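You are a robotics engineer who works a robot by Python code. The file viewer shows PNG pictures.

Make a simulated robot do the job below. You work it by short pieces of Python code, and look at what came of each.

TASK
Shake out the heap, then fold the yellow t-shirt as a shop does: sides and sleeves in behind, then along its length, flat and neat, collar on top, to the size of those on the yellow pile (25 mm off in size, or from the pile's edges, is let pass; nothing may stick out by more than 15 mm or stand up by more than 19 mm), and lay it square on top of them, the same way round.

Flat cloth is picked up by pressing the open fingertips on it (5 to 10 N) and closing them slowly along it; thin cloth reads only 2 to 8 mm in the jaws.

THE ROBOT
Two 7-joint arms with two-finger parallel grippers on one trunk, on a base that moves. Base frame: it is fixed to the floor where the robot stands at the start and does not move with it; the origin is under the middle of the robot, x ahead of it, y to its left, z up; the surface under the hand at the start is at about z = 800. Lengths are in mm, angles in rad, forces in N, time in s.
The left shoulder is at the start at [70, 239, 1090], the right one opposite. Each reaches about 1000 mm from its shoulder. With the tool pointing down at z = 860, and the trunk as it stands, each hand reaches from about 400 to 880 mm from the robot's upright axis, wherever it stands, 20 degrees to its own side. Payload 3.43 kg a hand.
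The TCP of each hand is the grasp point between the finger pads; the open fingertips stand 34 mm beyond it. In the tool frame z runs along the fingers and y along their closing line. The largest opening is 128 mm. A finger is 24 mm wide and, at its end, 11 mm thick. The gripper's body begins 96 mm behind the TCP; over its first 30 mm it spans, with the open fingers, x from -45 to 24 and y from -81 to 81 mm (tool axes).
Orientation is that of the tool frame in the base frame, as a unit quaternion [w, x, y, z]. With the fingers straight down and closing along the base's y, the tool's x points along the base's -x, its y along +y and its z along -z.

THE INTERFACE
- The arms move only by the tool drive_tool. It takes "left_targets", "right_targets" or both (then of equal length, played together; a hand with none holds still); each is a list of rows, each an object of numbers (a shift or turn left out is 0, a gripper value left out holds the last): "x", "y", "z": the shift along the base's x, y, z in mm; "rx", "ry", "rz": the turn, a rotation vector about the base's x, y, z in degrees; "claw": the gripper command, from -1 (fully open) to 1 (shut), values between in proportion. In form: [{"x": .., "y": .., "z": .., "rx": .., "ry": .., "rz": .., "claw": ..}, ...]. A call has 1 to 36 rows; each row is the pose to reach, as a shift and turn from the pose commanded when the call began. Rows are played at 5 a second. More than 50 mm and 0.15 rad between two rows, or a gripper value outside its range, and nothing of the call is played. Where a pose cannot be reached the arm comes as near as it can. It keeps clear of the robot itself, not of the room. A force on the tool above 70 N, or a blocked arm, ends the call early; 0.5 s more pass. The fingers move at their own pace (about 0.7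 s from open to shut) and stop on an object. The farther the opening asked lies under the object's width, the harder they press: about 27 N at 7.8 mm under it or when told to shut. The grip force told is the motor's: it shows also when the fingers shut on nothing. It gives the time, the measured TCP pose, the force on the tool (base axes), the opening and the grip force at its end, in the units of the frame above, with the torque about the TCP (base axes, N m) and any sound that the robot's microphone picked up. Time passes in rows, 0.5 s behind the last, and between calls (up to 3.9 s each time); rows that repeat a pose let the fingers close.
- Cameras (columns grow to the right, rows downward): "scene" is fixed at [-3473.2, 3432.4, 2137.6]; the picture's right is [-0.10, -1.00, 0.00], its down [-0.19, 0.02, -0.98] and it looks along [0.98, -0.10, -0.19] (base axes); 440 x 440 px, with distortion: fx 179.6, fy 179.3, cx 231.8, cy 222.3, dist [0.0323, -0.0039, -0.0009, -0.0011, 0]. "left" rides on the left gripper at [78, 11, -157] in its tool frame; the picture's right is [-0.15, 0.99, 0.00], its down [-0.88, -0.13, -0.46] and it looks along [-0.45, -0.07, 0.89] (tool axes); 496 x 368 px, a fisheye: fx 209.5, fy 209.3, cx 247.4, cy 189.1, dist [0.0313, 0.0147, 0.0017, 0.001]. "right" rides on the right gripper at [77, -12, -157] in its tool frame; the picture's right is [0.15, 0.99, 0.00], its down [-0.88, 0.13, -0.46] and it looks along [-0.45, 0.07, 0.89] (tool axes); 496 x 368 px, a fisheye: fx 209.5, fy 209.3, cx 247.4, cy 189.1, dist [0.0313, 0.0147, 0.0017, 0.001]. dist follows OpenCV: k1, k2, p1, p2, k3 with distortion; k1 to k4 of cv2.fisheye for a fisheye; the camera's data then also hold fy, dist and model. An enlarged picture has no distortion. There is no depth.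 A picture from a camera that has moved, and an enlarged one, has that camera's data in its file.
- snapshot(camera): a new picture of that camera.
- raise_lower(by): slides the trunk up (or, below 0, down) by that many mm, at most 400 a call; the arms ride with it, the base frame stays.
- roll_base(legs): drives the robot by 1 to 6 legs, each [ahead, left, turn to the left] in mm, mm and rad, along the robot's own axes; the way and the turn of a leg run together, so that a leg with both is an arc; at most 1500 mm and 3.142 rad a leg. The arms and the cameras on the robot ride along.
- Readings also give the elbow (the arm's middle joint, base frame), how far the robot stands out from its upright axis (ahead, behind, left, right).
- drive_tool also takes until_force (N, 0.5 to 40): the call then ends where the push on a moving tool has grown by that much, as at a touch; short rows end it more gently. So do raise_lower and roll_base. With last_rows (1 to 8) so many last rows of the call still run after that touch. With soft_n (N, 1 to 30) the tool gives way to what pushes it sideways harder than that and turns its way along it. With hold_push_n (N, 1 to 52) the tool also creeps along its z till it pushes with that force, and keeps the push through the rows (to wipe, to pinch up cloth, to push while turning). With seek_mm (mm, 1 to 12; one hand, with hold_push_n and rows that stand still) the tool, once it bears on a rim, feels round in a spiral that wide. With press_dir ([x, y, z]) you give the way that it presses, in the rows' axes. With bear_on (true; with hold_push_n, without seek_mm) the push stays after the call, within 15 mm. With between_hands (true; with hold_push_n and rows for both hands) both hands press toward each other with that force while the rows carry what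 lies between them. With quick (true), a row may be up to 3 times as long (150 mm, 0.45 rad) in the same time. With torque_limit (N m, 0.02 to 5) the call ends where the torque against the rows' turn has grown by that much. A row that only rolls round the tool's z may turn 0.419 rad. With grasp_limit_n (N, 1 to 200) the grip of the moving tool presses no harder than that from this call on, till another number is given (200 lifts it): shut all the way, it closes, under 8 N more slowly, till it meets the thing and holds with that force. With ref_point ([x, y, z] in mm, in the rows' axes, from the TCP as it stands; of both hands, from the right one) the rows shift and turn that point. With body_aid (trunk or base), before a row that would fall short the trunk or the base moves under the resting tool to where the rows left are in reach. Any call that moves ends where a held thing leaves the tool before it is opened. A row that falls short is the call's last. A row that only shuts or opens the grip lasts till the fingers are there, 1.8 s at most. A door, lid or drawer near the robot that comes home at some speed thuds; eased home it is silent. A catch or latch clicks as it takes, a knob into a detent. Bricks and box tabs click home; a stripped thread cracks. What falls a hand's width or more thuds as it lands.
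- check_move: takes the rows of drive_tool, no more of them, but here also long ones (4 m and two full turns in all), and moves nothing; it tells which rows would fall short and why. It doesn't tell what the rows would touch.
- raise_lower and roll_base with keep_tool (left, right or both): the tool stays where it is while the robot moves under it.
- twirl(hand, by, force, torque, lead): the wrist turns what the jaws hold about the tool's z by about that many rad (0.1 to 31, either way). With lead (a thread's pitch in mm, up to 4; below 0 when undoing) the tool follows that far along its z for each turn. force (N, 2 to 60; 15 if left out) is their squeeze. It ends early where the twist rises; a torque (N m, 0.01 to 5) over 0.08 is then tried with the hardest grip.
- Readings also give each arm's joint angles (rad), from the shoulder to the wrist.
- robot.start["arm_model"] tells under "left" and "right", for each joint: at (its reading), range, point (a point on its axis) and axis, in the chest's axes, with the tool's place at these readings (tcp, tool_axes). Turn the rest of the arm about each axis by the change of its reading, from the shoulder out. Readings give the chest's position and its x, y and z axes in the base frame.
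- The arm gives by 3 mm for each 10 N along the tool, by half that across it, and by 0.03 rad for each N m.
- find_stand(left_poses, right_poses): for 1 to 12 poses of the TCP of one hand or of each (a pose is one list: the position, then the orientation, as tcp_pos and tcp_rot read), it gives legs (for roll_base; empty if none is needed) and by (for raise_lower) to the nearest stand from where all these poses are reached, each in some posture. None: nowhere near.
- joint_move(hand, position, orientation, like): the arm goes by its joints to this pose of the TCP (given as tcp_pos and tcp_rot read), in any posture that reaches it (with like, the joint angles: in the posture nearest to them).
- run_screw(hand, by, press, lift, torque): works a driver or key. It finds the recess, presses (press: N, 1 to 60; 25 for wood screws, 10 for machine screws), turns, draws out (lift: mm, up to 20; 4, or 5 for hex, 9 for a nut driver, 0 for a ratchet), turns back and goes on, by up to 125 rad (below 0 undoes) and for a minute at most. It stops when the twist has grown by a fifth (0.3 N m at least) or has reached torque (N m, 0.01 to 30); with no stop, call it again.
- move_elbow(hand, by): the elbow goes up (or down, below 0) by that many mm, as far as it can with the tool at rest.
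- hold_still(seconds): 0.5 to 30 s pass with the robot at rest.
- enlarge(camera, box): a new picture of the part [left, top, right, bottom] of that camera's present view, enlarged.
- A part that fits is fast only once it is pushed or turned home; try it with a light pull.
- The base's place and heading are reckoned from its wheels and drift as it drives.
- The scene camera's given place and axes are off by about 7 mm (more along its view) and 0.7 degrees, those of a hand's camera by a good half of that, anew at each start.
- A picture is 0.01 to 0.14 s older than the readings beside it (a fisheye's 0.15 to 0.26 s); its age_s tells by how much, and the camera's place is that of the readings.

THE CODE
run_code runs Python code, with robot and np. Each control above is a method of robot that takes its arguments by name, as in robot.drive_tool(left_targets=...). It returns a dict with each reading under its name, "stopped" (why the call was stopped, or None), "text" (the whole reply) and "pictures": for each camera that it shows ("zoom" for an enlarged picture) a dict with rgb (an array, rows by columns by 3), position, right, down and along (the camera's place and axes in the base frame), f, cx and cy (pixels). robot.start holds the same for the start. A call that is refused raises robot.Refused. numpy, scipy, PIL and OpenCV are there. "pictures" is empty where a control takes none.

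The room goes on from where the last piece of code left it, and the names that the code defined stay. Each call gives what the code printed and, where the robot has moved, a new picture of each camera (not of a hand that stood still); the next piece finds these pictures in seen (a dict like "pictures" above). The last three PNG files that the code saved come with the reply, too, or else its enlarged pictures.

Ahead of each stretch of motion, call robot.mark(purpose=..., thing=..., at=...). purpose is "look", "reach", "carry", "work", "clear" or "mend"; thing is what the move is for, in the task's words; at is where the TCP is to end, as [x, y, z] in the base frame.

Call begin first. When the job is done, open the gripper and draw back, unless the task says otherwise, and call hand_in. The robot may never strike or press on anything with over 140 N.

Request:
begin()

```text
The code runs in /workdir/runs/start0.
time: 0.0
left_tcp_pos: [636.6, 243.9, 1121.9]
left_tcp_rot: [-0.001, 0.0, 1.0, 0.0]
left_contact_force: [0.0, 0.0, 0.0]
left_torque: [0.0, 0.0, 0.0]
left_width: 128.1
left_gripper_force: 0.0
left_joint angles: [2.217, 0.599, -1.913, 1.431, -1.063, 1.688, -2.37]
left_elbow: [373.0, 455.0, 1305.0]
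right_tcp_pos: [486.7, -190.3, 1113.9]
right_tcp_rot: [-0.001, 0.0, 1.0, 0.001]
right_contact_force: [0.0, 0.0, 0.0]
right_torque: [0.0, 0.0, 0.0]
right_width: 128.1
right_gripper_force: 0.0
right_joint angles: [2.197, 0.716, -1.653, 1.946, -1.011, 1.702, -1.894]
right_elbow: [351.0, -496.0, 1290.0]
trunk travel left (down, up): [-571.0, 369.0]
robot x, y, heading: [0.2, -4.7, 0.003]
stands out: [690.0, 300.0, 540.0, 570.0]
chest position: [4.4, -0.0, 1090.1]
chest axes: [[1.0, 0.0, -0.004], [0.0, 1.0, 0.0], [0.004, 0.0, 1.0]]
at 0 s; pictures: scene, right, left
```

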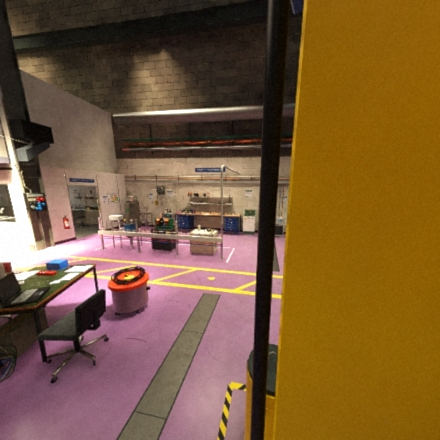

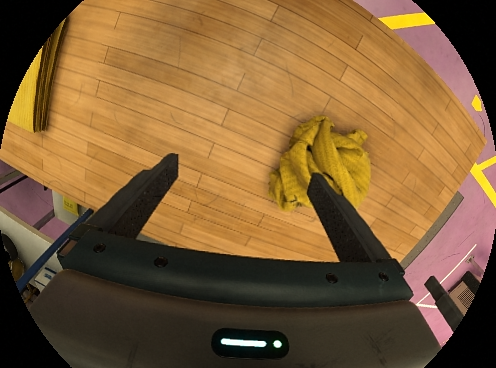

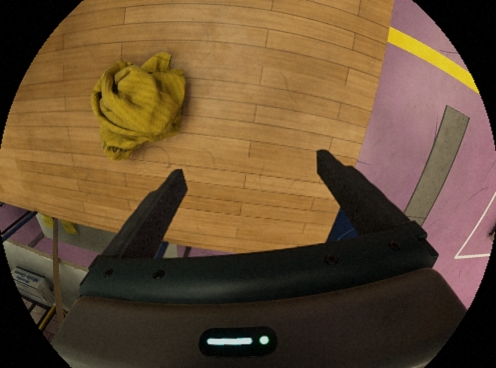

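```python
import cv2, os
from PIL import Image
print(robot.start.keys())
for k,v in robot.start['pictures'].items():
    print(k,{a:(b if a!='rgb' else b.shape) for a,b in v.items()})
print(robot.start['arm_model'])
print(robot.start['text'])
```

```text
dict_keys(['stopped', 'text', 'time', 'left_tcp_pos', 'left_tcp_rot', 'left_contact_force', 'left_torque', 'left_width', 'left_gripper_force', 'left_joint angles', 'left_elbow', 'right_tcp_pos', 'right_tcp_rot', 'right_contact_force', 'right_torque', 'right_width', 'right_gripper_force', 'right_joint angles', 'right_elbow', 'trunk travel left (down, up)', 'robot x, y, heading', 'stands out', 'chest position', 'chest axes', 'pictures', 'arm_model'])
scene {'position': array([-3473.2,  3432.4,  2137.6]), 'right': array([-0.0974, -0.9952,  0.    ]), 'down': array([-0.1872,  0.0183, -0.9822]), 'along': array([ 0.9775, -0.0956, -0.1881]), 'f': 179.6, 'cx': 231.8, 'cy': 222.3, 'fy': 179.3, 'dist': array([ 0.0323, -0.0039, -0.0009, -0.0011,  0.    ]), 'model': 'radial', 'age_s': 0.08, 'rgb': (440, 440, 3)}
right {'position': array([ 409.7, -201.7, 1271.1]), 'right': array([-0.1465,  0.9892,  0.0021]), 'down': array([0.8817, 0.1296, 0.4537]), 'along': array([ 0.4485,  0.0684, -0.8912]), 'f': 209.5, 'cx': 247.4, 'cy': 189.1, 'fy': 209.3, 'dist': array([0.0313, 0.0147, 0.0017, 0.001 ]), 'model': 'fisheye', 'age_s': 0.224, 'rgb': (368, 496, 3)}
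left {'position': array([ 559.2,  255.5, 1277.7]), 'right': array([ 0.1457,  0.9893, -0.    ]), 'down': array([ 0.8812, -0.1298,  0.4547]), 'along': array([ 0.4498, -0.0663, -0.8907]), 'f': 209.5, 'cx': 247.4, 'cy': 189.1, 'fy': 209.3, 'dist': array([0.0313, 0.0147, 0.0017, 0.001 ]), 'model': 'fisheye', 'age_s': 0.211, 'rgb': (368, 496, 3)}
{'left': {'at': [2.2157, 0.59795, -1.9134, 1.431, -1.06256, 1.68808, -2.36981], 'range': [[-1.15192, 2.96706], [-0.40143, 2.56563], [-2.56563, 2.56563], [0.03491, 2.51327], [-2.86234, 2.86234], [-2.00713, 2.00713], [-3.00197, 3.00197]], 'point': [[65.6, 163.3, 0.6], [65.6, 239.5, 0.6], [150.2, 311.8, 64.8], [368.1, 455.2, 216.4], [463.1, 402.3, 245.4], [625.9, 243.8, 273.3], [626.3, 243.8, 218.3]], 'axis': [[0.0, -1.0, 0.0], [-0.6044, 0.0, 0.7967], [-0.6585, -0.5629, -0.4995], [0.4186, 0.2777, -0.8647], [-0.7111, 0.6925, -0.1219], [0.6972, 0.7168, 0.005], [-0.0069, -0.0002, 1.0]], 'slides': [False, False, False, False, False, False, False], 'tcp': [627.5, 243.9, 37.3], 'tool_axes': [[-1.0, -0.0002, -0.0069], [-0.0002, 1.0, 0.0002], [0.0069, 0.0002, -1.0]]}, 'right': {'at': [2.19754, 0.71646, -1.65352, 1.94622, -1.01037, 1.70152, -1.89316], 'range': [[-1.15192, 2.96706], [-0.40143, 2.56563], [-2.56563, 2.56563], [0.03491, 2.51327], [-2.86234, 2.86234], [-2.00713, 2.00713], [-3.00197, 3.00197]], 'point': [[65.6, -163.3, 0.6], [65.6, -239.4, 0.6], [143.9, -323.8, 57.8], [345.4, -496.2, 201.6], [404.6, -405.9, 233.3], [476.4, -190.8, 264.0], [476.7, -190.7, 209.0]], 'axis': [[0.0, -1.0, 0.0], [0.5897, 0.0, -0.8076], [0.6091, -0.6567, 0.4448], [-0.5439, 0.0623, 0.8368], [0.3138, 0.94, 0.1339], [-0.9483, 0.3172, -0.0048], [0.0057, 0.0019, -1.0]], 'slides': [False, False, False, False, False, False, False], 'tcp': [477.7, -190.3, 28.0], 'tool_axes':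 [[-1.0, 0.0005, -0.0057], [0.0005, 1.0, 0.0019], [0.0057, 0.0019, -1.0]]}}
time: 0.0
left_tcp_pos: [636.6, 243.9, 1121.9]
left_tcp_rot: [-0.001, 0.0, 1.0, 0.0]
left_contact_force: [0.0, 0.0, 0.0]
left_torque: [0.0, 0.0, 0.0]
left_width: 128.1
left_gripper_force: 0.0
left_joint angles: [2.217, 0.599, -1.913, 1.431, -1.063, 1.688, -2.37]
left_elbow: [373.0, 455.0, 1305.0]
right_tcp_pos: [486.7, -190.3, 1113.9]
right_tcp_rot: [-0.001, 0.0, 1.0, 0.001]
right_contact_force: [0.0, 0.0, 0.0]
right_torque: [0.0, 0.0, 0.0]
right_width: 128.1
right_gripper_force: 0.0
right_joint angles: [2.197, 0.716, -1.653, 1.946, -1.011, 1.702, -1.894]
right_elbow: [351.0, -496.0, 1290.0]
trunk travel left (down, up): [-571.0, 369.0]
robot x, y, heading: [0.2, -4.7, 0.003]
stands out: [690.0, 300.0, 540.0, 570.0]
chest position: [4.4, -0.0, 1090.1]
chest axes: [[1.0, 0.0, -0.004], [0.0, 1.0, 0.0], [0.004, 0.0, 1.0]]
at 0 s; pictures: none, as the robot has not moved
```

```python
from scipy.spatial.transform import Rotation as Rot
def proj(cam,P):
    P=np.asarray(P,float); d=P-cam['position']
    x=d@cam['right']; y=d@cam['down']; z=d@cam['along']
    if cam.get('model')=='fisheye':
        r=np.hypot(x,y)+1e-9; th=np.arctan2(r,z); k=cam['dist']
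        thd=th*(1+k[0]*th**2+k[1]*th**4+k[2]*th**6+k[3]*th**8)
        u=cam['cx']+cam['f']*thd*x/r; v=cam['cy']+cam.get('fy',cam['f'])*thd*y/r
        u=np.where(th>1.5,-1000,u)
    elif cam.get('model')=='radial':
        a=x/z;b=y/z;k=cam['dist'];r2=a*a+b*b
        s=1+k[0]*r2+k[1]*r2**2+k[4]*r2**3
        u=cam['cx']+cam['f']*(a*s+2*k[2]*a*b+k[3]*(r2+2*a*a)); v=cam['cy']+cam['fy']*(b*s+k[2]*(r2+2*b*b)+2*k[3]*a*b)
    else:
        u=cam['cx']+cam['f']*x/z; v=cam['cy']+cam.get('fy',cam['f'])*y/z
        u=np.where(z<=0,-1000,u)
    return np.stack([u,v],-1)
def ray(cam,uv):
    a=(uv[0]-cam['cx'])/cam['f']; b=(uv[1]-cam['cy'])/cam.get('fy',cam['f'])
    if cam.get('model')=='fisheye':
        thd=np.hypot(a,b)+1e-12; k=cam['dist']; th=thd
        for _ in range(20): th=thd/(1+k[0]*th**2+k[1]*th**4+k[2]*th**6+k[3]*th**8)
        d=np.array([np.sin(th)*a/thd,np.sin(th)*b/thd,np.cos(th)])
    else: d=np.array([a,b,1.]); d/=np.linalg.norm(d)
    return d[0]*cam['right']+d[1]*cam['down']+d[2]*cam['along']
def hit(cam,uv,z=800):
    r=ray(cam,uv); return cam['position']+r*(z-cam['position'][2])/r[2]
def tri(obs):
    A=np.zeros((3,3));b=np.zeros(3)
    for c,uv in obs:
        r=ray(c,uv);M=np.eye(3)-np.outer(r,r);A+=M;b+=M@c['position']
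    p=np.linalg.solve(A,b)
    return p,[float(np.linalg.norm(np.cross(p-c['position'],ray(c,uv)))) for c,uv in obs]
def ortho(cam,xr=(200,1200),yr=(-900,700),z=800,s=0.7,grid=100,name=None):
    # up = +x, left = +y
    H=int((xr[1]-xr[0])*s);W=int((yr[1]-yr[0])*s)
    X=xr[1]-(np.arange(H)+.5)/s; Y=yr[1]-(np.arange(W)+.5)/s
    XX,YY=np.meshgrid(X,Y,indexing='ij')
    uv=proj(cam,np.stack([XX,YY,np.full_like(XX,z)],-1)).astype(np.float32)
    im=cv2.remap(np.ascontiguousarray(cam['rgb']),uv[...,0],uv[...,1],cv2.INTER_CUBIC)
    if grid:
        ov=im.copy()
        for x in range(int(np.ceil(xr[0]/grid)*grid),int(xr[1])+1,grid):
            r=int((xr[1]-x)*s); cv2.line(ov,(0,r),(W,r),(0,255,255),1); cv2.putText(im,str(x),(2,r-2),0,0.4,(255,255,255),1); cv2.putText(ov,str(x),(2,r-2),0,0.4,(255,255,255),1)
        for y in range(int(np.ceil(yr[0]/grid)*grid),int(yr[1])+1,grid):
            c=int((yr[1]-y)*s); cv2.line(ov,(c,0),(c,H),(0,255,255),1); cv2.putText(im,str(y),(c+2,12),0,0.4,(255,255,255),1); cv2.putText(ov,str(y),(c+2,12),0,0.4,(255,255,255),1)
        im=cv2.addWeighted(im,0.7,ov,0.3,0)
    if name: Image.fromarray(im).save(name)
    return im
S=robot.start['pictures']
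ortho(S['right'],xr=(100,1300),yr=(-1100,800),s=0.6,name='r.png');ortho(S['left'],xr=(100,1300),yr=(-1100,800),s=0.6,name='l.png');
```

```text
at 0 s; pictures: r.png, l.png
```

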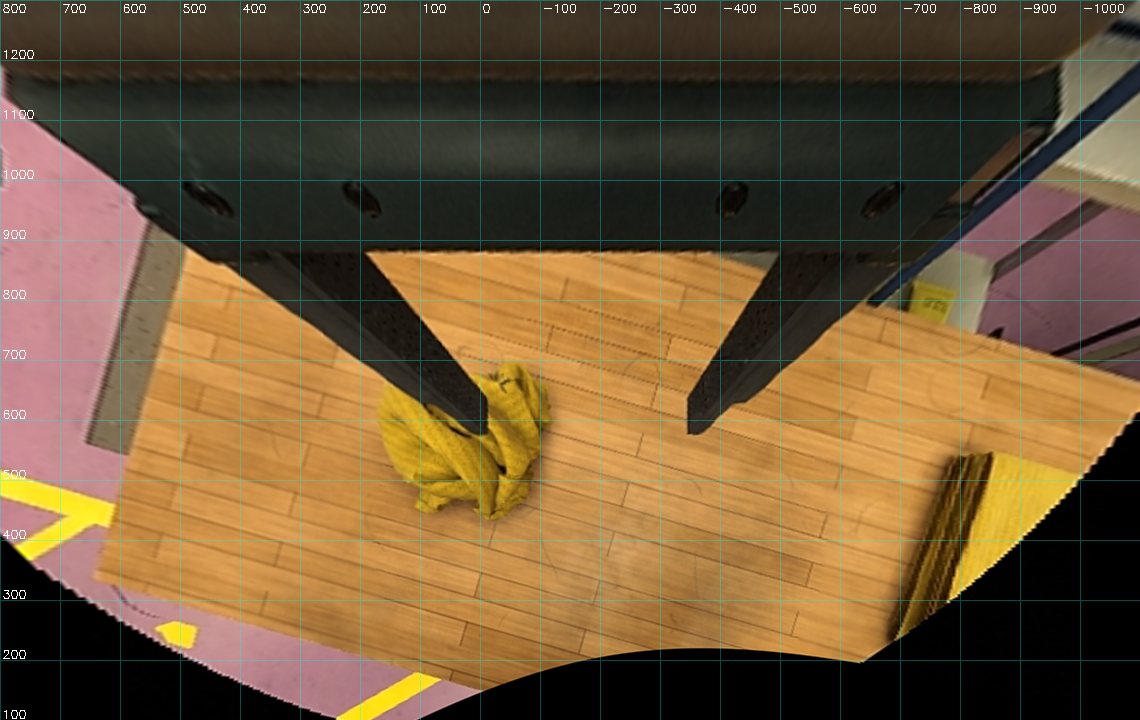

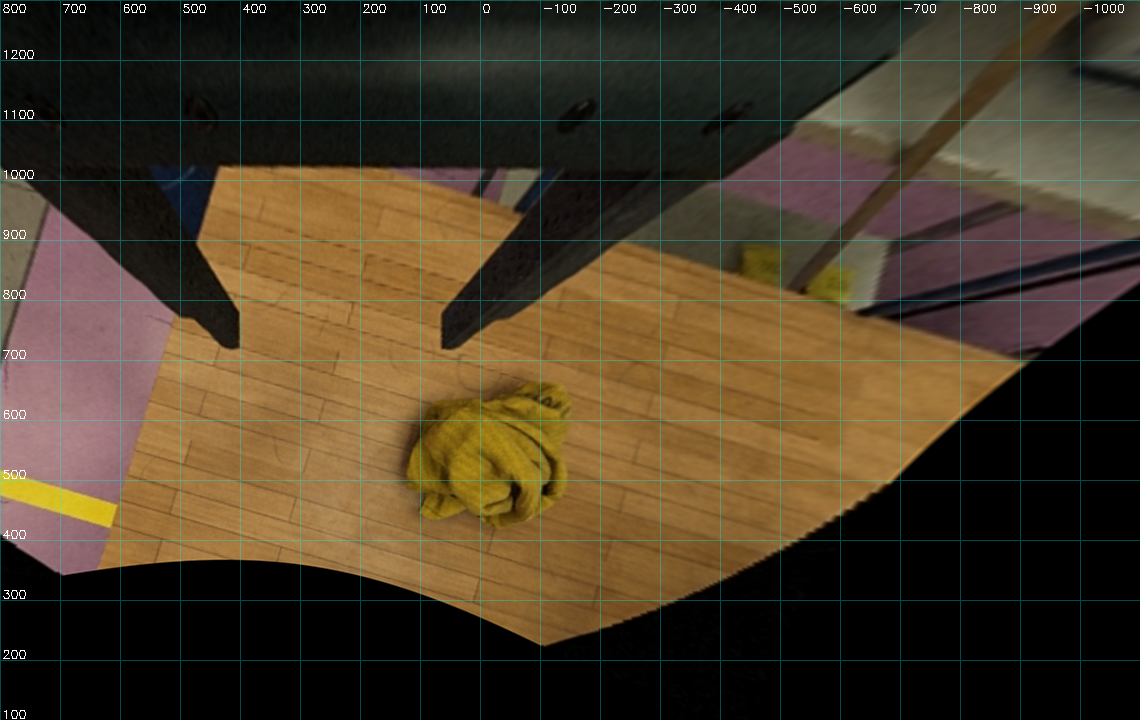

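```python
print(proj(S['scene'],[[0,0,800],[500,0,800],[400,-850,800],[0,0,0],[0,0,1400]]))
def zoom(c,box,name=None):
    r=robot.enlarge(camera=c,box=box); z=r['pictures']['zoom']
    if name: Image.fromarray(z['rgb']).save(name)
    return z
z1=zoom('right',[255,100,385,230],'z1.png'); print({a:(b if a!='rgb' else b.shape) for a,b in z1.items()})
z2=zoom('left',[80,40,210,170],'z2.png')
z3=zoom('right',[0,0,140,150],'z3.png')
```

```text
[[373.04988959 249.75130678]
 [355.13219538 242.85670611]
 [391.76184741 243.17560917]
 [368.01969693 283.51946373]
 [377.25972166 222.73941476]]
{'position': array([ 409.7, -201.7, 1271.1]), 'right': array([-0.1465,  0.9892,  0.0021]), 'down': array([0.8817, 0.1296, 0.4537]), 'along': array([ 0.4485,  0.0684, -0.8912]), 'f': 645.8, 'cx': -23.9, 'cy': 342.7, 'age_s': 0.224, 'rgb': (496, 496, 3)}
at 0 s; pictures: z1.png, z2.png, z3.png
```

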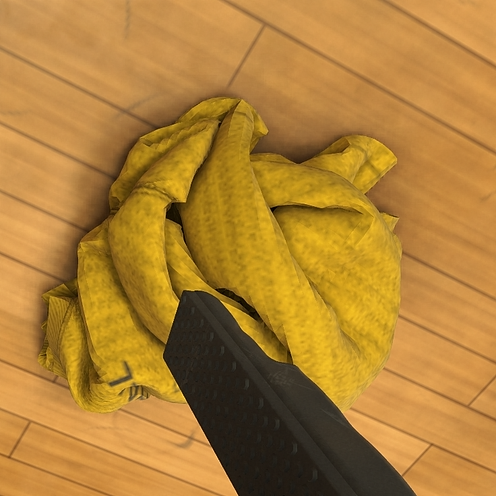

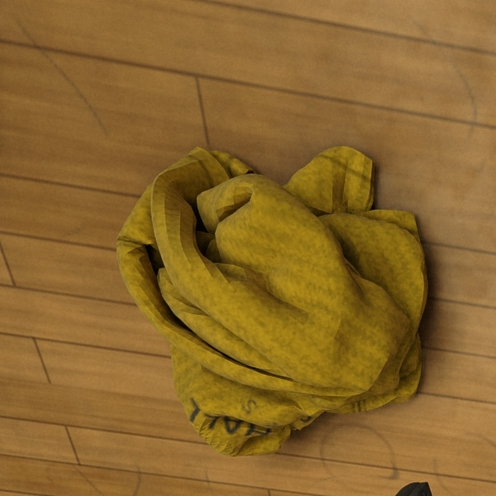

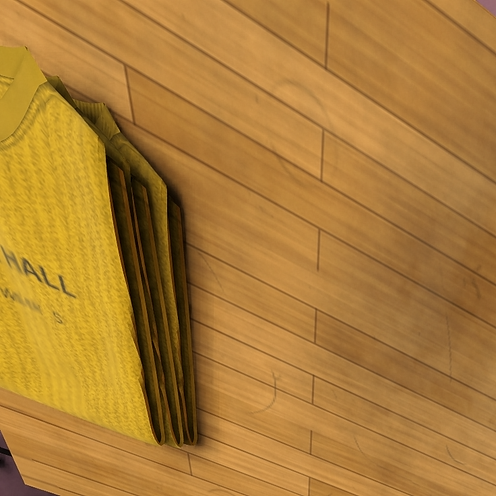

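```python
def info(z): print({a:(np.round(b,3).tolist() if a!='rgb' else b.shape) if not isinstance(b,str) else b for a,b in z.items()})
z3=zoom('right',[0,0,100,140],'z1.png'); info(z3)
z4=zoom('right',[0,0,60,100],'z2.png'); info(z4)
z5=zoom('left',[0,0,100,200],'z3.png'); info(z5)
```

```text
{'position': [409.7, -201.7, 1271.1], 'right': [-0.146, 0.989, 0.002], 'down': [0.882, 0.13, 0.454], 'along': [0.448, 0.068, -0.891], 'f': 266.1, 'cx': 570.6, 'cy': 570.6, 'age_s': 0.224, 'rgb': (496, 496, 3)}
{'position': [409.7, -201.7, 1271.1], 'right': [-0.146, 0.989, 0.002], 'down': [0.882, 0.13, 0.454], 'along': [0.448, 0.068, -0.891], 'f': 321.5, 'cx': 689.1, 'cy': 689.1, 'age_s': 0.224, 'rgb': (496, 496, 3)}
{'position': [559.2, 255.5, 1277.7], 'right': [0.146, 0.989, -0.0], 'down': [0.881, -0.13, 0.455], 'along': [0.45, -0.066, -0.891], 'f': 222.1, 'cx': 476.2, 'cy': 476.2, 'age_s': 0.211, 'rgb': (496, 496, 3)}
at 0 s; pictures: z1.png, z2.png, z3.png
```

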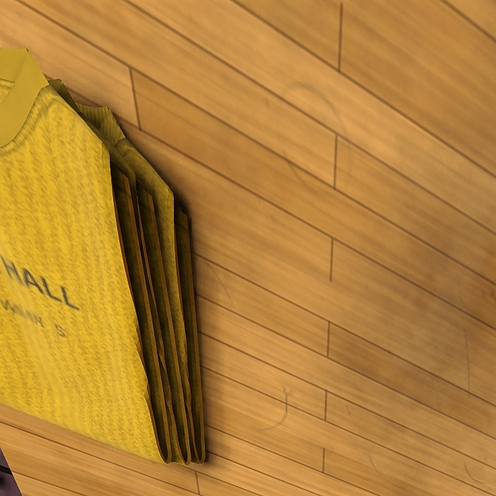

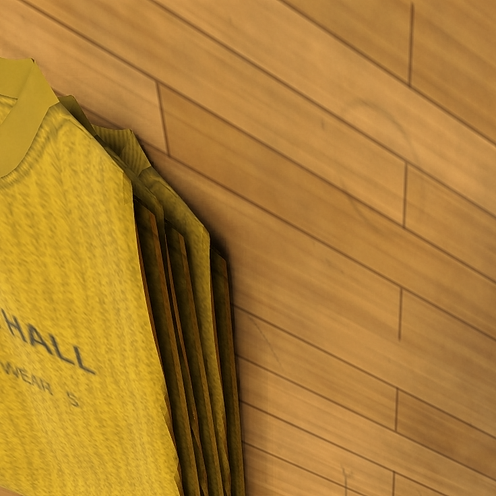

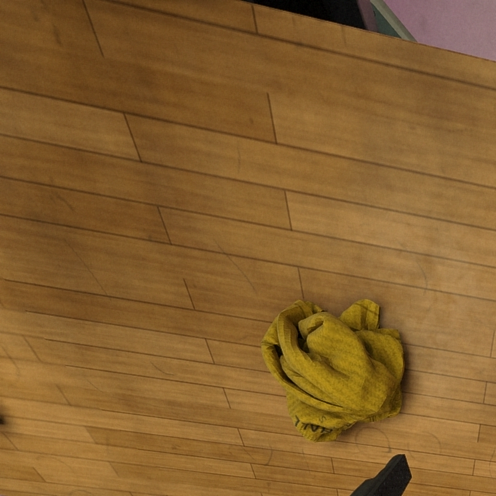

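```python
def tiles(c,boxes):
    return [robot.enlarge(camera=c,box=[int(v) for v in b])['pictures']['zoom'] for b in boxes]
def alltiles(c,n=124,rows=(0,300)):
    bs=[]
    for y in range(rows[0],rows[1]-20,n-24):
        for x in range(0,496-24,n-31):
            x0=min(x,496-n); y0=min(y,368-n)
            bs.append([x0,y0,x0+n,y0+n])
    return tiles(c,bs)
def stitch(T,xr,yr,z=800,s=1.0,grid=50,name=None,F=None,gain=1.0):
    H=int((xr[1]-xr[0])*s);W=int((yr[1]-yr[0])*s)
    X=xr[1]-(np.arange(H)+.5)/s; Y=yr[1]-(np.arange(W)+.5)/s
    XX,YY=np.meshgrid(X,Y,indexing='ij')
    P=np.stack([XX,YY,np.full_like(XX,z)],-1)
    if F is not None: P=P@F.T
    acc=np.zeros((H,W,3));ws=np.zeros((H,W))
    for cam in T:
        uv=proj(cam,P).astype(np.float32); h,w=cam['rgb'].shape[:2]
        m=np.minimum(np.minimum(uv[...,0],w-1-uv[...,0]),np.minimum(uv[...,1],h-1-uv[...,1]))
        wt=np.clip(m/30,0,1)*(cam['f']/500)**4
        im=cv2.remap(np.ascontiguousarray(cam['rgb']),uv[...,0],uv[...,1],cv2.INTER_LINEAR)
        acc+=im*wt[...,None]; ws+=wt
    im=np.clip(gain*acc/(ws[...,None]+1e-12),0,255).astype(np.uint8)
    if grid:
        ov=im.copy()
        for x in range(int(np.ceil(xr[0]/grid)*grid),int(xr[1])+1,grid):
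            r=int((xr[1]-x)*s); cv2.line(ov,(0,r),(W,r),(0,255,255),1)
        for y in range(int(np.ceil(yr[0]/grid)*grid),int(yr[1])+1,grid):
            c=int((yr[1]-y)*s); cv2.line(ov,(c,0),(c,H),(0,255,255),1)
        im=cv2.addWeighted(im,0.8,ov,0.2,0)
        for x in range(int(np.ceil(xr[0]/grid)*grid),int(xr[1])+1,grid):
            cv2.putText(im,str(x),(2,int((xr[1]-x)*s)-2),0,0.4,(255,255,255),1)
        for y in range(int(np.ceil(yr[0]/grid)*grid),int(yr[1])+1,grid):
            cv2.putText(im,str(y),(int((yr[1]-y)*s)+2,12),0,0.4,(255,255,255),1)
    if name: Image.fromarray(im).save(name)
    return im
import time
t=time.time()
TR0=alltiles('right'); TL0=alltiles('left'); print(time.time()-t,len(TR0))
stitch(TR0,(-300,1100),(-1300,800),s=0.55,grid=100,name='r.png');stitch(TL0,(-300,1100),(-1300,800),s=0.55,grid=100,name='l.png');
```

```text
13.986222743988037 18
at 0 s; pictures: r.png, l.png
```

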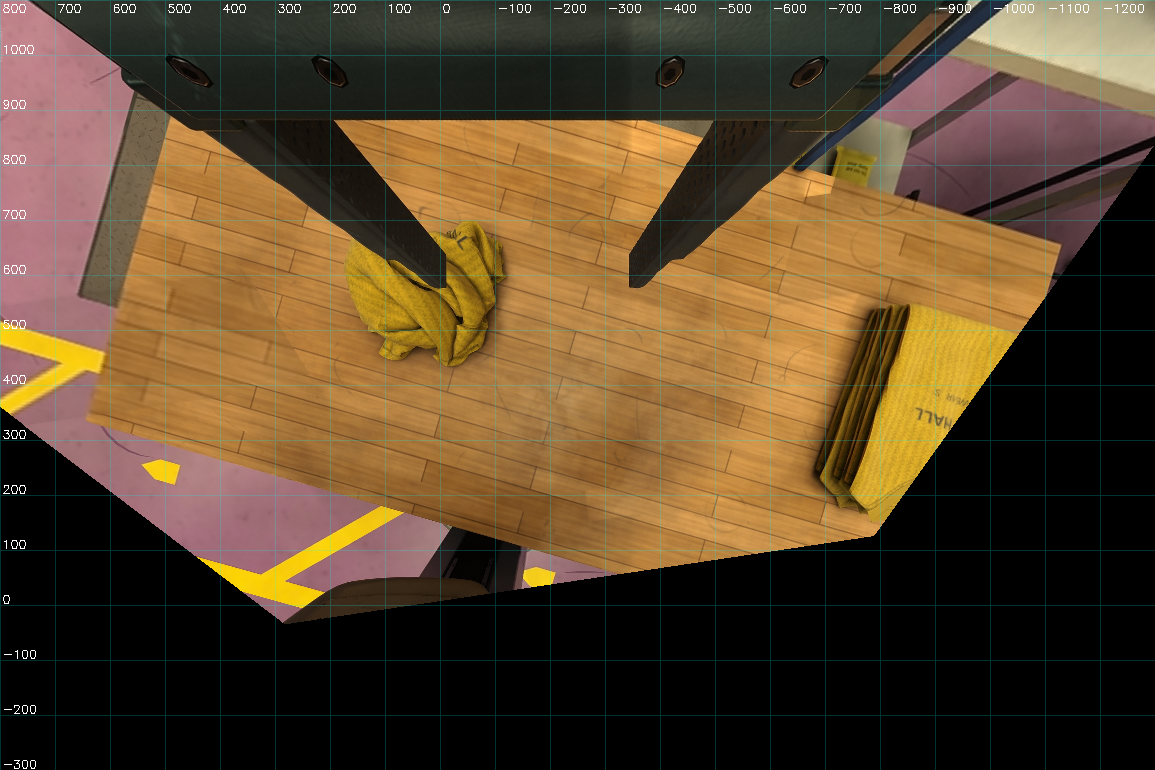

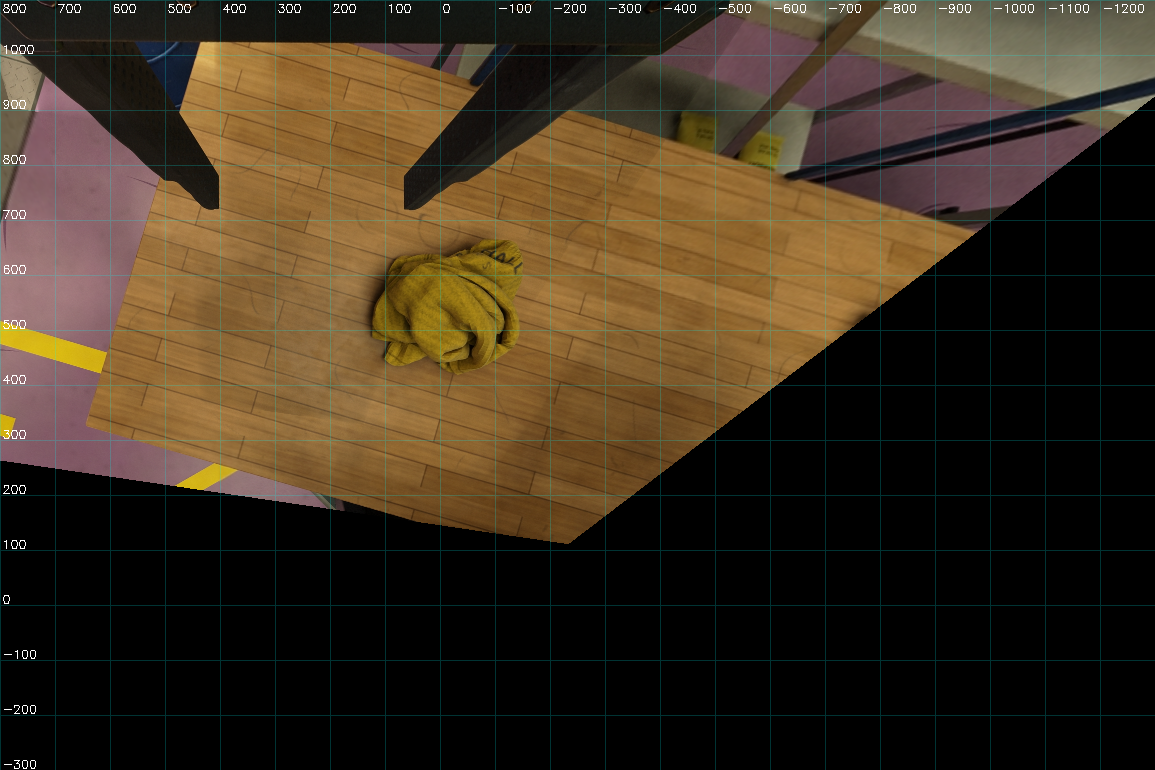

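```python
def big(c,box,n=2,name=None,gain=1.0,size=992):
    # stitch n x n enlarged tiles into one picture looking at the box's middle
    l,t,r,b=box; T=[]
    w=(r-l)/n;h=(b-t)/n
    for i in range(n):
        for j in range(n):
            T+=tiles(c,[[max(0,l+j*w-4),max(0,t+i*h-4),min(496,l+(j+1)*w+4),min(368,t+(i+1)*h+4)]])
    cam=robot.snapshot(camera=c)['pictures'][c]
    al=ray(cam,((l+r)/2,(t+b)/2)); ri=cam['right']-al*(cam['right']@al); ri/=np.linalg.norm(ri); dn=np.cross(al,ri)
    half=max(r-l,b-t)/2/cam['f']; f=size/2/np.tan(min(half,1.0))
    return view(T,dict(position=cam['position'],right=ri,down=dn,along=al,f=f,cx=size/2,cy=size/2),size,name,gain)
def view(T,v,size,name=None,gain=1.0):
    U,V=np.meshgrid(np.arange(size),np.arange(size))
    P=T[0]['position']+1000*(v['along']+((U-v['cx'])/v['f'])[...,None]*v['right']+((V-v['cy'])/v['f'])[...,None]*v['down'])
    acc=np.zeros((size,size,3));ws=np.zeros((size,size))
    for cam in T:
        uv=proj(cam,P).astype(np.float32); h,w=cam['rgb'].shape[:2]
        m=np.minimum(np.minimum(uv[...,0],w-1-uv[...,0]),np.minimum(uv[...,1],h-1-uv[...,1]))
        wt=np.clip(m/30,0,1)*(cam['f']/500)**4
        acc+=cv2.remap(np.ascontiguousarray(cam['rgb']),uv[...,0],uv[...,1],cv2.INTER_CUBIC)*wt[...,None]; ws+=wt
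    v=dict(v); v['rgb']=np.clip(gain*acc/(ws[...,None]+1e-12),0,255).astype(np.uint8)
    if name: Image.fromarray(v['rgb']).save(name)
    return v
hR=big('right',[260,105,380,225],2,'z1.png'); hL=big('left',[80,45,200,165],2,'z2.png',1.4)
```

```text
at 0 s; pictures: z1.png, z2.png
```

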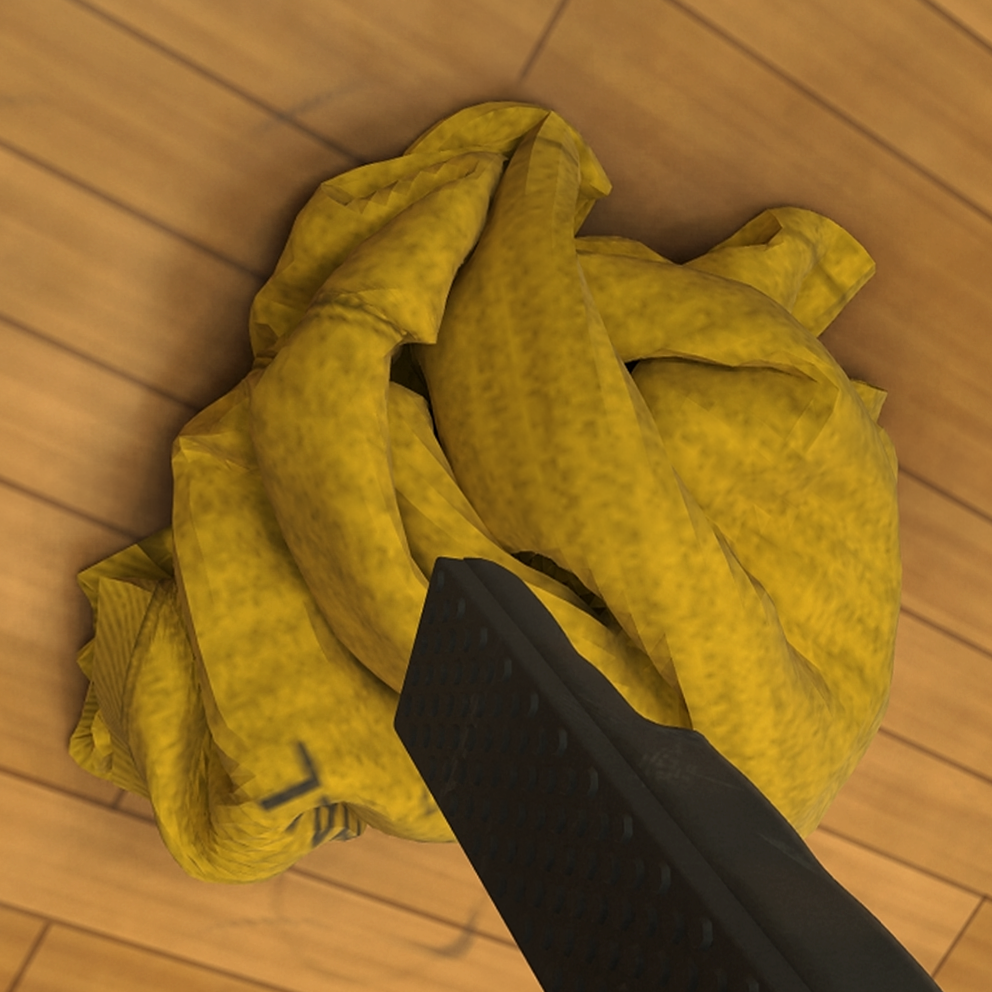

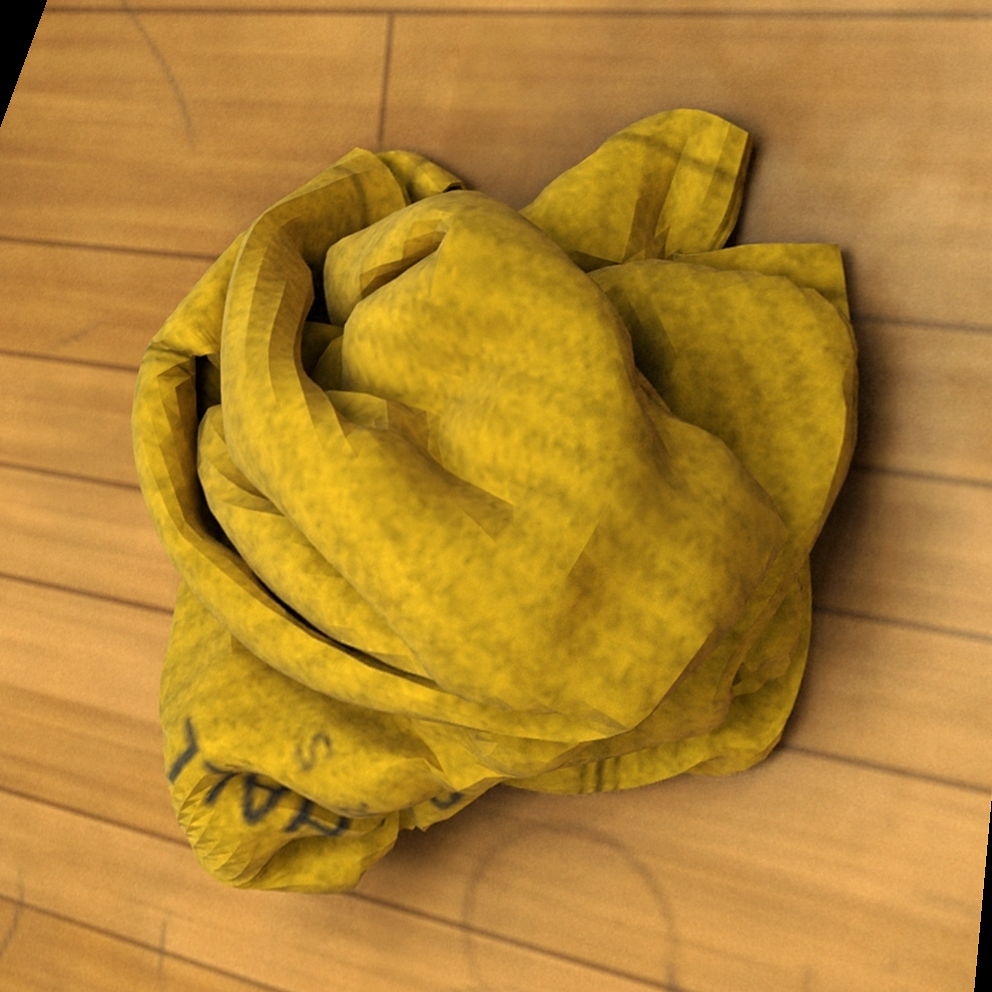

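```python
print('tip',tri([(hL,(748,133)),(hR,(875,265))]))
print('corner2',tri([(hL,(840,245)),(hR,(886,392))]))
print('L letter',tri([(hL,(170,778)),(hR,(265,805))]))
print('peak',tri([(hL,(360,149)),(hR,(551,112))]))
print('plank',hit(hL,(388,14)),hit(hL,(378,150)),hit(hR,(522,78)))
print('collar',hit(hR,(110,680),820))
TH=-0.2845
F=Rot.from_euler('z',TH).as_matrix()   # table frame -> base frame
def W(p): return F@np.asarray(p,float)
def Tb(p): return F.T@np.asarray(p,float)
st=robot.start
def upd(r):
    global st
    st=r; return r
def pos(h): return np.array(st[h+'_tcp_pos'],float)
def rot(h):
    q=st[h+'_tcp_rot']; return Rot.from_quat([q[1],q[2],q[3],q[0]])
def quat(R):
    q=R.as_quat(); return [float(q[3]),float(q[0]),float(q[1]),float(q[2])]
RD=Rot.from_matrix(np.diag([-1.,1,-1])); RF=Rot.from_matrix(F)
def ori(yaw=0,lean=0,side=0):
    # table frame; lean>0: fingers point ahead (away from the camera side); side>0: fingers point to the left
    return RF*Rot.from_euler('z',yaw,degrees=True)*Rot.from_euler('y',-lean,degrees=True)*Rot.from_euler('x',side,degrees=True)*RD
def claw(w): return float(np.clip(1-w/64.,-1,1))
def show(r=None):
    r=r or st
    print('t',r['time'],'stopped',r['stopped'],'base',r.get('robot x, y, heading'),'chest',r.get('chest position'))
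    for h in('left','right'):
        print(' ',h,'T',np.round(Tb(r[h+'_tcp_pos']),1),'F',r[h+'_contact_force'],'w',r[h+'_width'],'g',r[h+'_gripper_force'],'q',r[h+'_joint angles'],'elb',np.round(Tb(r[h+'_elbow'])))
from scipy.spatial.transform import Slerp
def mkrows(h,poses):
    p0=pos(h);R0=rot(h);out=[]
    for p,R,c in poses:
        d=W(p)-p0; rv=(R*R0.inv()).as_rotvec(degrees=True)
        row=dict(x=float(d[0]),y=float(d[1]),z=float(d[2]),rx=float(rv[0]),ry=float(rv[1]),rz=float(rv[2]))
        if c is not None: row['claw']=float(c)
        out.append(row)
    return out
def plan(ways,step=42,astep=0.125,smooth=True,nmin=1):
    # ways: {hand:[(p_table,R or None,width or None),...]} equal lengths -> {hand:[(p,R,claw)]}
    hs=list(ways);K=len(ways[hs[0]]);P={};R={};C={}
    for h in hs:
        P[h]=[Tb(pos(h))];R[h]=[rot(h)];C[h]=[None]
        for p,r,w in ways[h]:
            P[h].append(P[h][-1] if p is None else np.array(p,float));R[h].append(R[h][-1] if r is None else r);C[h].append(None if w is None else claw(w))
    L=[max(max(np.linalg.norm(P[h][k+1]-P[h][k])/step,(R[h][k+1]*R[h][k].inv()).magnitude()/astep,0.3) for h in hs) for k in range(K)]
    t=np.concatenate([[0],np.cumsum(L)]);n=max(nmin,int(np.ceil(t[-1]))+(1 if smooth and t[-1]>3 else 0))
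    w=np.ones(n)
    if smooth and n>4: w[0]=w[-1]=0.5
    ts=np.minimum(np.cumsum(w)/w.sum()*t[-1],t[-1]);out={}
    for h in hs:
        sl=Slerp(t,Rot.concatenate(R[h]));A=np.array(P[h]);o=[]
        for s in ts:
            k=min(K,max(1,int(np.searchsorted(t,s-1e-9))))
            o.append((np.array([np.interp(s,t,A[:,i]) for i in range(3)]),sl(s),C[h][k]))
        out[h]=o
    return out
def check(pl):
    n=len(next(iter(pl.values()))); idx=np.unique(np.linspace(0,n-1,min(n,36)).round().astype(int))
    r=robot.check_move(**{h+'_targets':mkrows(h,[pl[h][i] for i in idx]) for h in pl}); print(n,'rows:',r['text'][:900]); return r
def play(pl,**kw):
    n=len(next(iter(pl.values())));k=int(np.ceil(n/36));m=int(np.ceil(n/k))
    for i in range(0,n,m):
        r=upd(robot.drive_tool(**{h+'_targets':mkrows(h,pl[h][i:i+m]) for h in pl},**kw))
        if r['stopped']: print('STOPPED',r['stopped']); break
    head=r['text'].split('time:')[0].strip()
    if head: print(head[:600])
    return r
def go(step=42,astep=0.125,kw={},nmin=1,**ways): return play(plan(ways,step,astep,nmin=nmin),**kw)
def mark(purpose,thing,p): robot.mark(purpose=purpose,thing=thing,at=[float(v) for v in W(p)])
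print(Tb(tri([(hL,(748,133)),(hR,(875,265))])[0]),Tb(hit(hL,(690,170),815)),Tb(hit(hL,(620,230),815)))
stitch(TL0,(300,750),(-100,400),z=810,s=2,F=F,name='l.png',gain=1.4);
```

```text
tip (array([453.21036887, 104.52261831, 811.47896721]), [3.024373765935104, 3.0243784005168868])
corner2 (array([491.68034515, 125.12758339, 810.1556572 ]), [4.280945890441556, 4.280920009079155])
L letter (array([614.78436307, -75.94499522, 889.77715925]), [4.655084840315854, 4.655007377148376])
peak (array([429.79209723, -19.64724646, 821.08621675]), [4.186817160523695, 4.186770834460641])
plank [378.82226411 -13.12073427 800.        ] [421.56659504 -24.45082688 800.        ] [427.51447799 -24.06006577 800.        ]
collar [ 621.00528546 -108.97188217  820.        ]
[405.65511284 227.52702173 811.47896721] [414.35200326 212.27255564 815.        ] [433.02593053 192.14367103 815.        ]
at 0 s; pictures: l.png
```

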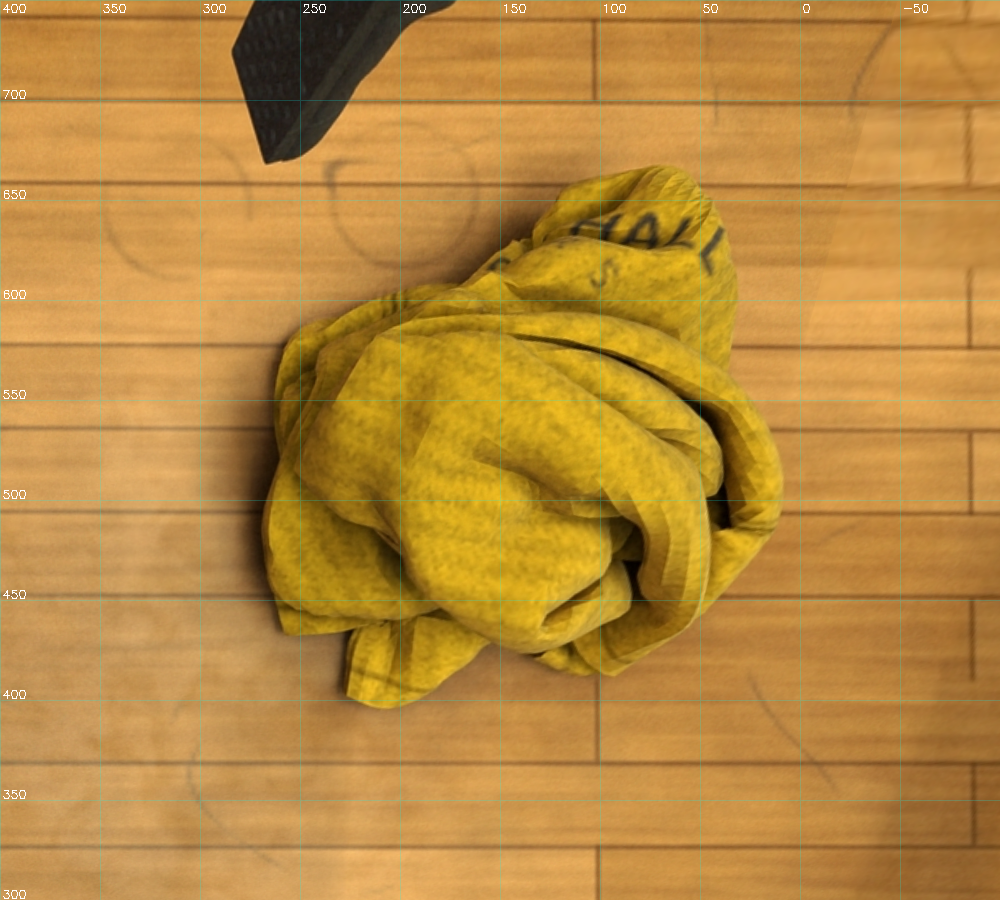

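```python
def base():
    b=st['robot x, y, heading']; p=Tb([b[0],b[1],0]); return np.array([p[0],p[1],b[2]-TH])
def leg(frm,to):
    d=np.array(to[:2])-frm[:2]; dt=to[2]-frm[2]; a=frm[2]+dt/2
    v=np.array([d[0]*np.cos(a)+d[1]*np.sin(a),-d[0]*np.sin(a)+d[1]*np.cos(a)])/np.sinc(dt/2/np.pi)
    return [float(v[0]),float(v[1]),float(dt)]
def drive(*tos,**kw):
    f=base();legs=[]
    for t in tos: legs.append(leg(f,t)); f=np.array(t,float)
    r=upd(robot.roll_base(legs=legs,**kw)); print(r['text'].split('time:')[0].strip()[:400],'base T',np.round(base(),3)); return r
mark('reach','heap of the yellow t-shirt',(536,330,1122))
drive((-100,85,0)); show()
```

```text
base T [-1.02836e+02  9.62030e+01 -9.00000e-03]
t 2.0 stopped None base [-71.7, 121.2, -0.293] chest [-66.3, 115.7, 1090.1]
  left T [ 538.3  331.8 1121.7] F [-0.1, 0.0, -0.4] w 128.1 g 0.0 q [2.215, 0.597, -1.913, 1.428, -1.063, 1.689, -2.372] elb [ 276.  544. 1305.]
  right T [ 385.1 -101.4 1113.8] F [0.1, 0.0, 0.1] w 128.1 g 0.1 q [2.197, 0.716, -1.655, 1.944, -1.011, 1.702, -1.894] elb [ 247. -406. 1290.]
at 2 s; pictures: scene, right, left
```

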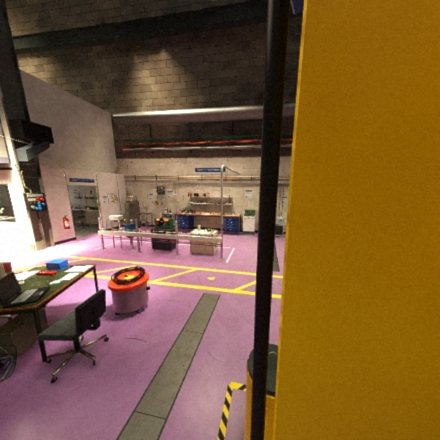

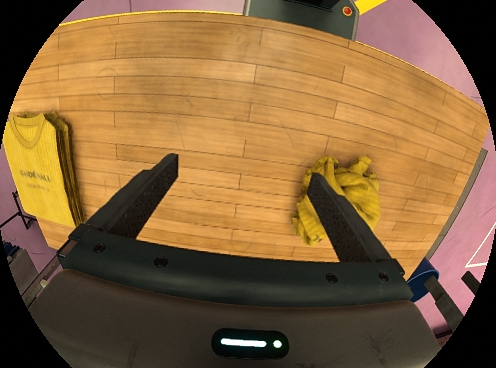

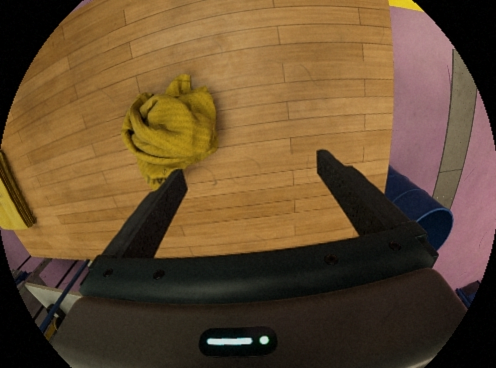

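```python
TR1=tiles('right',[[0,95,70,165],[30,95,100,165],[0,145,70,215],[30,170,100,240],[0,180,70,250]])
stitch(TR1,(300,800),(-950,-500),z=850,s=2,F=F,name='r.png')
pR=big('right',[0,105,130,235],2,'z1.png')
hR1=big('right',[285,140,395,250],2,'z2.png')
```

```text
at 2 s; pictures: r.png, z1.png, z2.png
```

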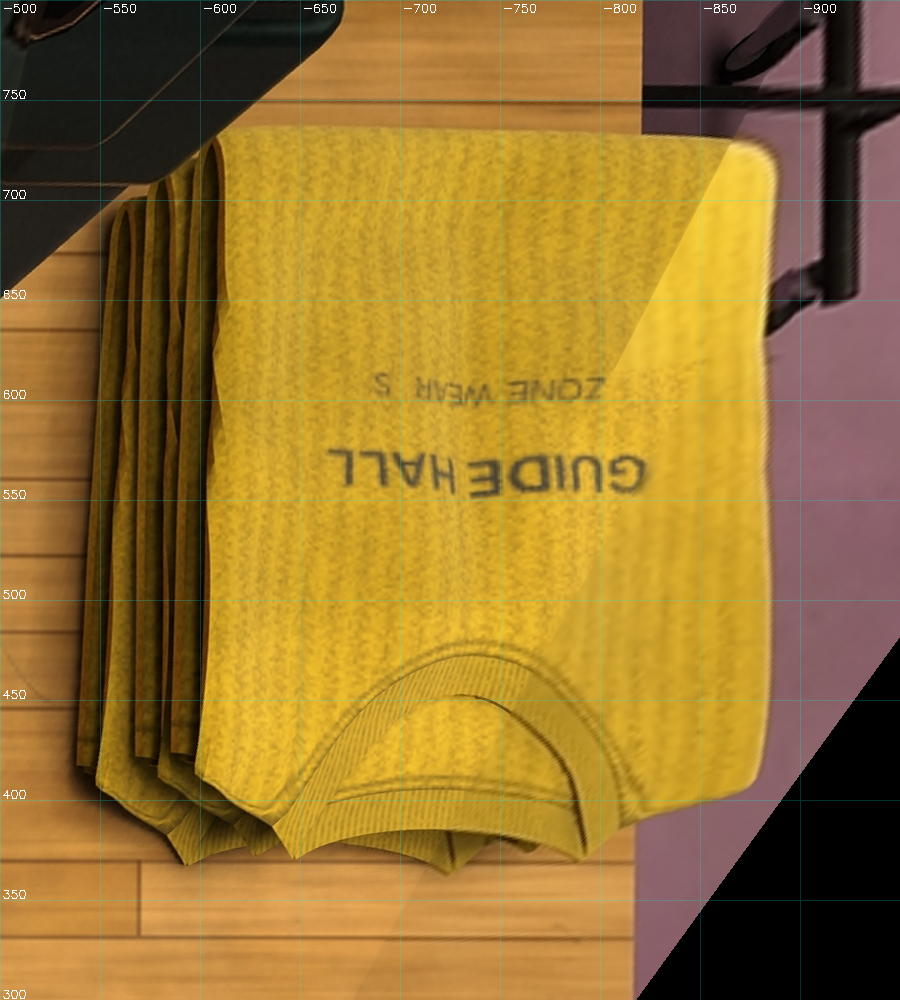

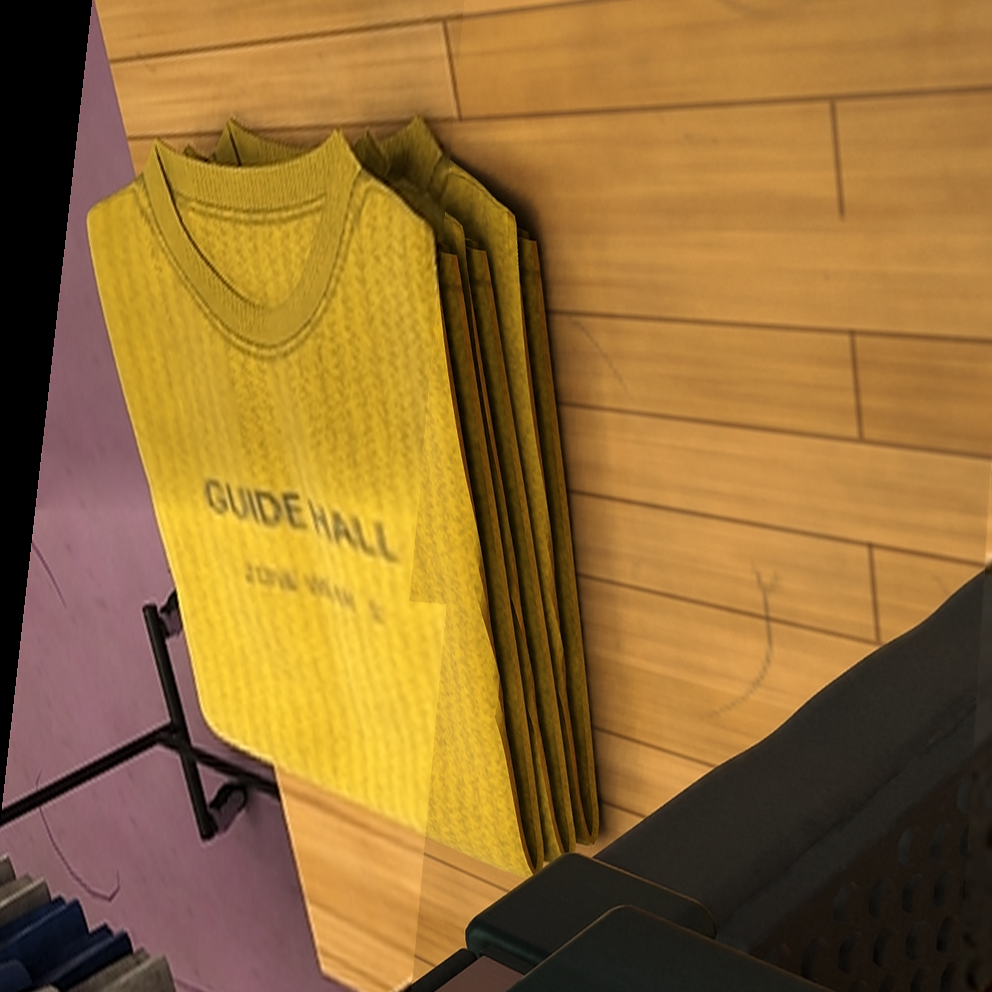

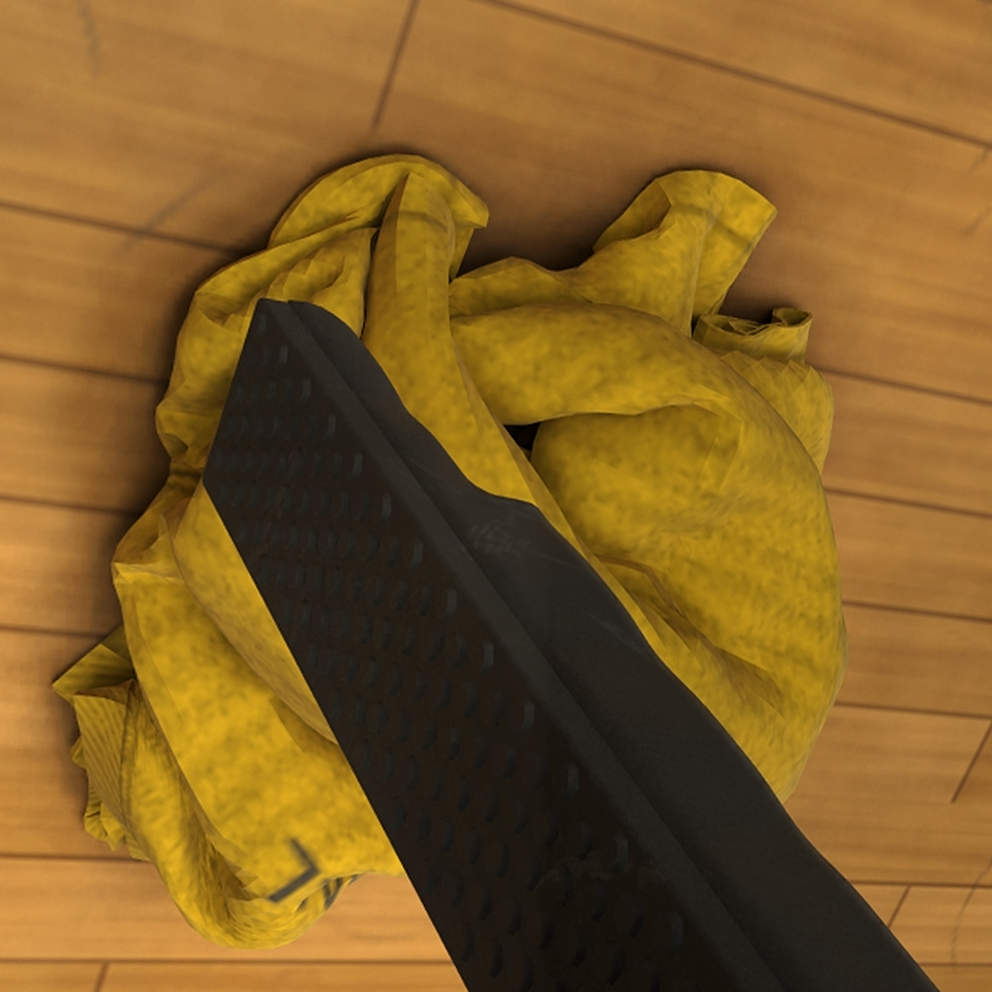

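```python
mark('reach','hem corner of the yellow t-shirt',(412,205,835))
go(left=[((418,205,935),ori(),70)]); show()
TL=tiles('left',[[170,70,260,160],[240,70,330,160],[170,140,260,230],[240,140,330,230]])
v=big('left',[170,70,330,230],2,'z1.png',1.4)
stitch(TL,(350,550),(80,300),z=812,s=4,grid=20,F=F,name='l.png',gain=1.4);
```

```text
t 4.7 stopped None base [-71.6, 121.2, -0.293] chest [-66.7, 115.6, 1090.0]
  left T [417.2 205.  935.2] F [-0.2, 0.7, 0.5] w 69.7 g 0.0 q [2.063, 0.527, -1.97, 2.026, -1.241, 1.272, -1.768] elb [ 318.  518. 1261.]
  right T [ 384.7 -101.6 1114. ] F [0.6, -0.1, 0.1] w 128.1 g 0.1 q [2.197, 0.716, -1.653, 1.944, -1.011, 1.702, -1.894] elb [ 246. -406. 1290.]
at 5 s; pictures: scene, left, z1.png, l.png
```

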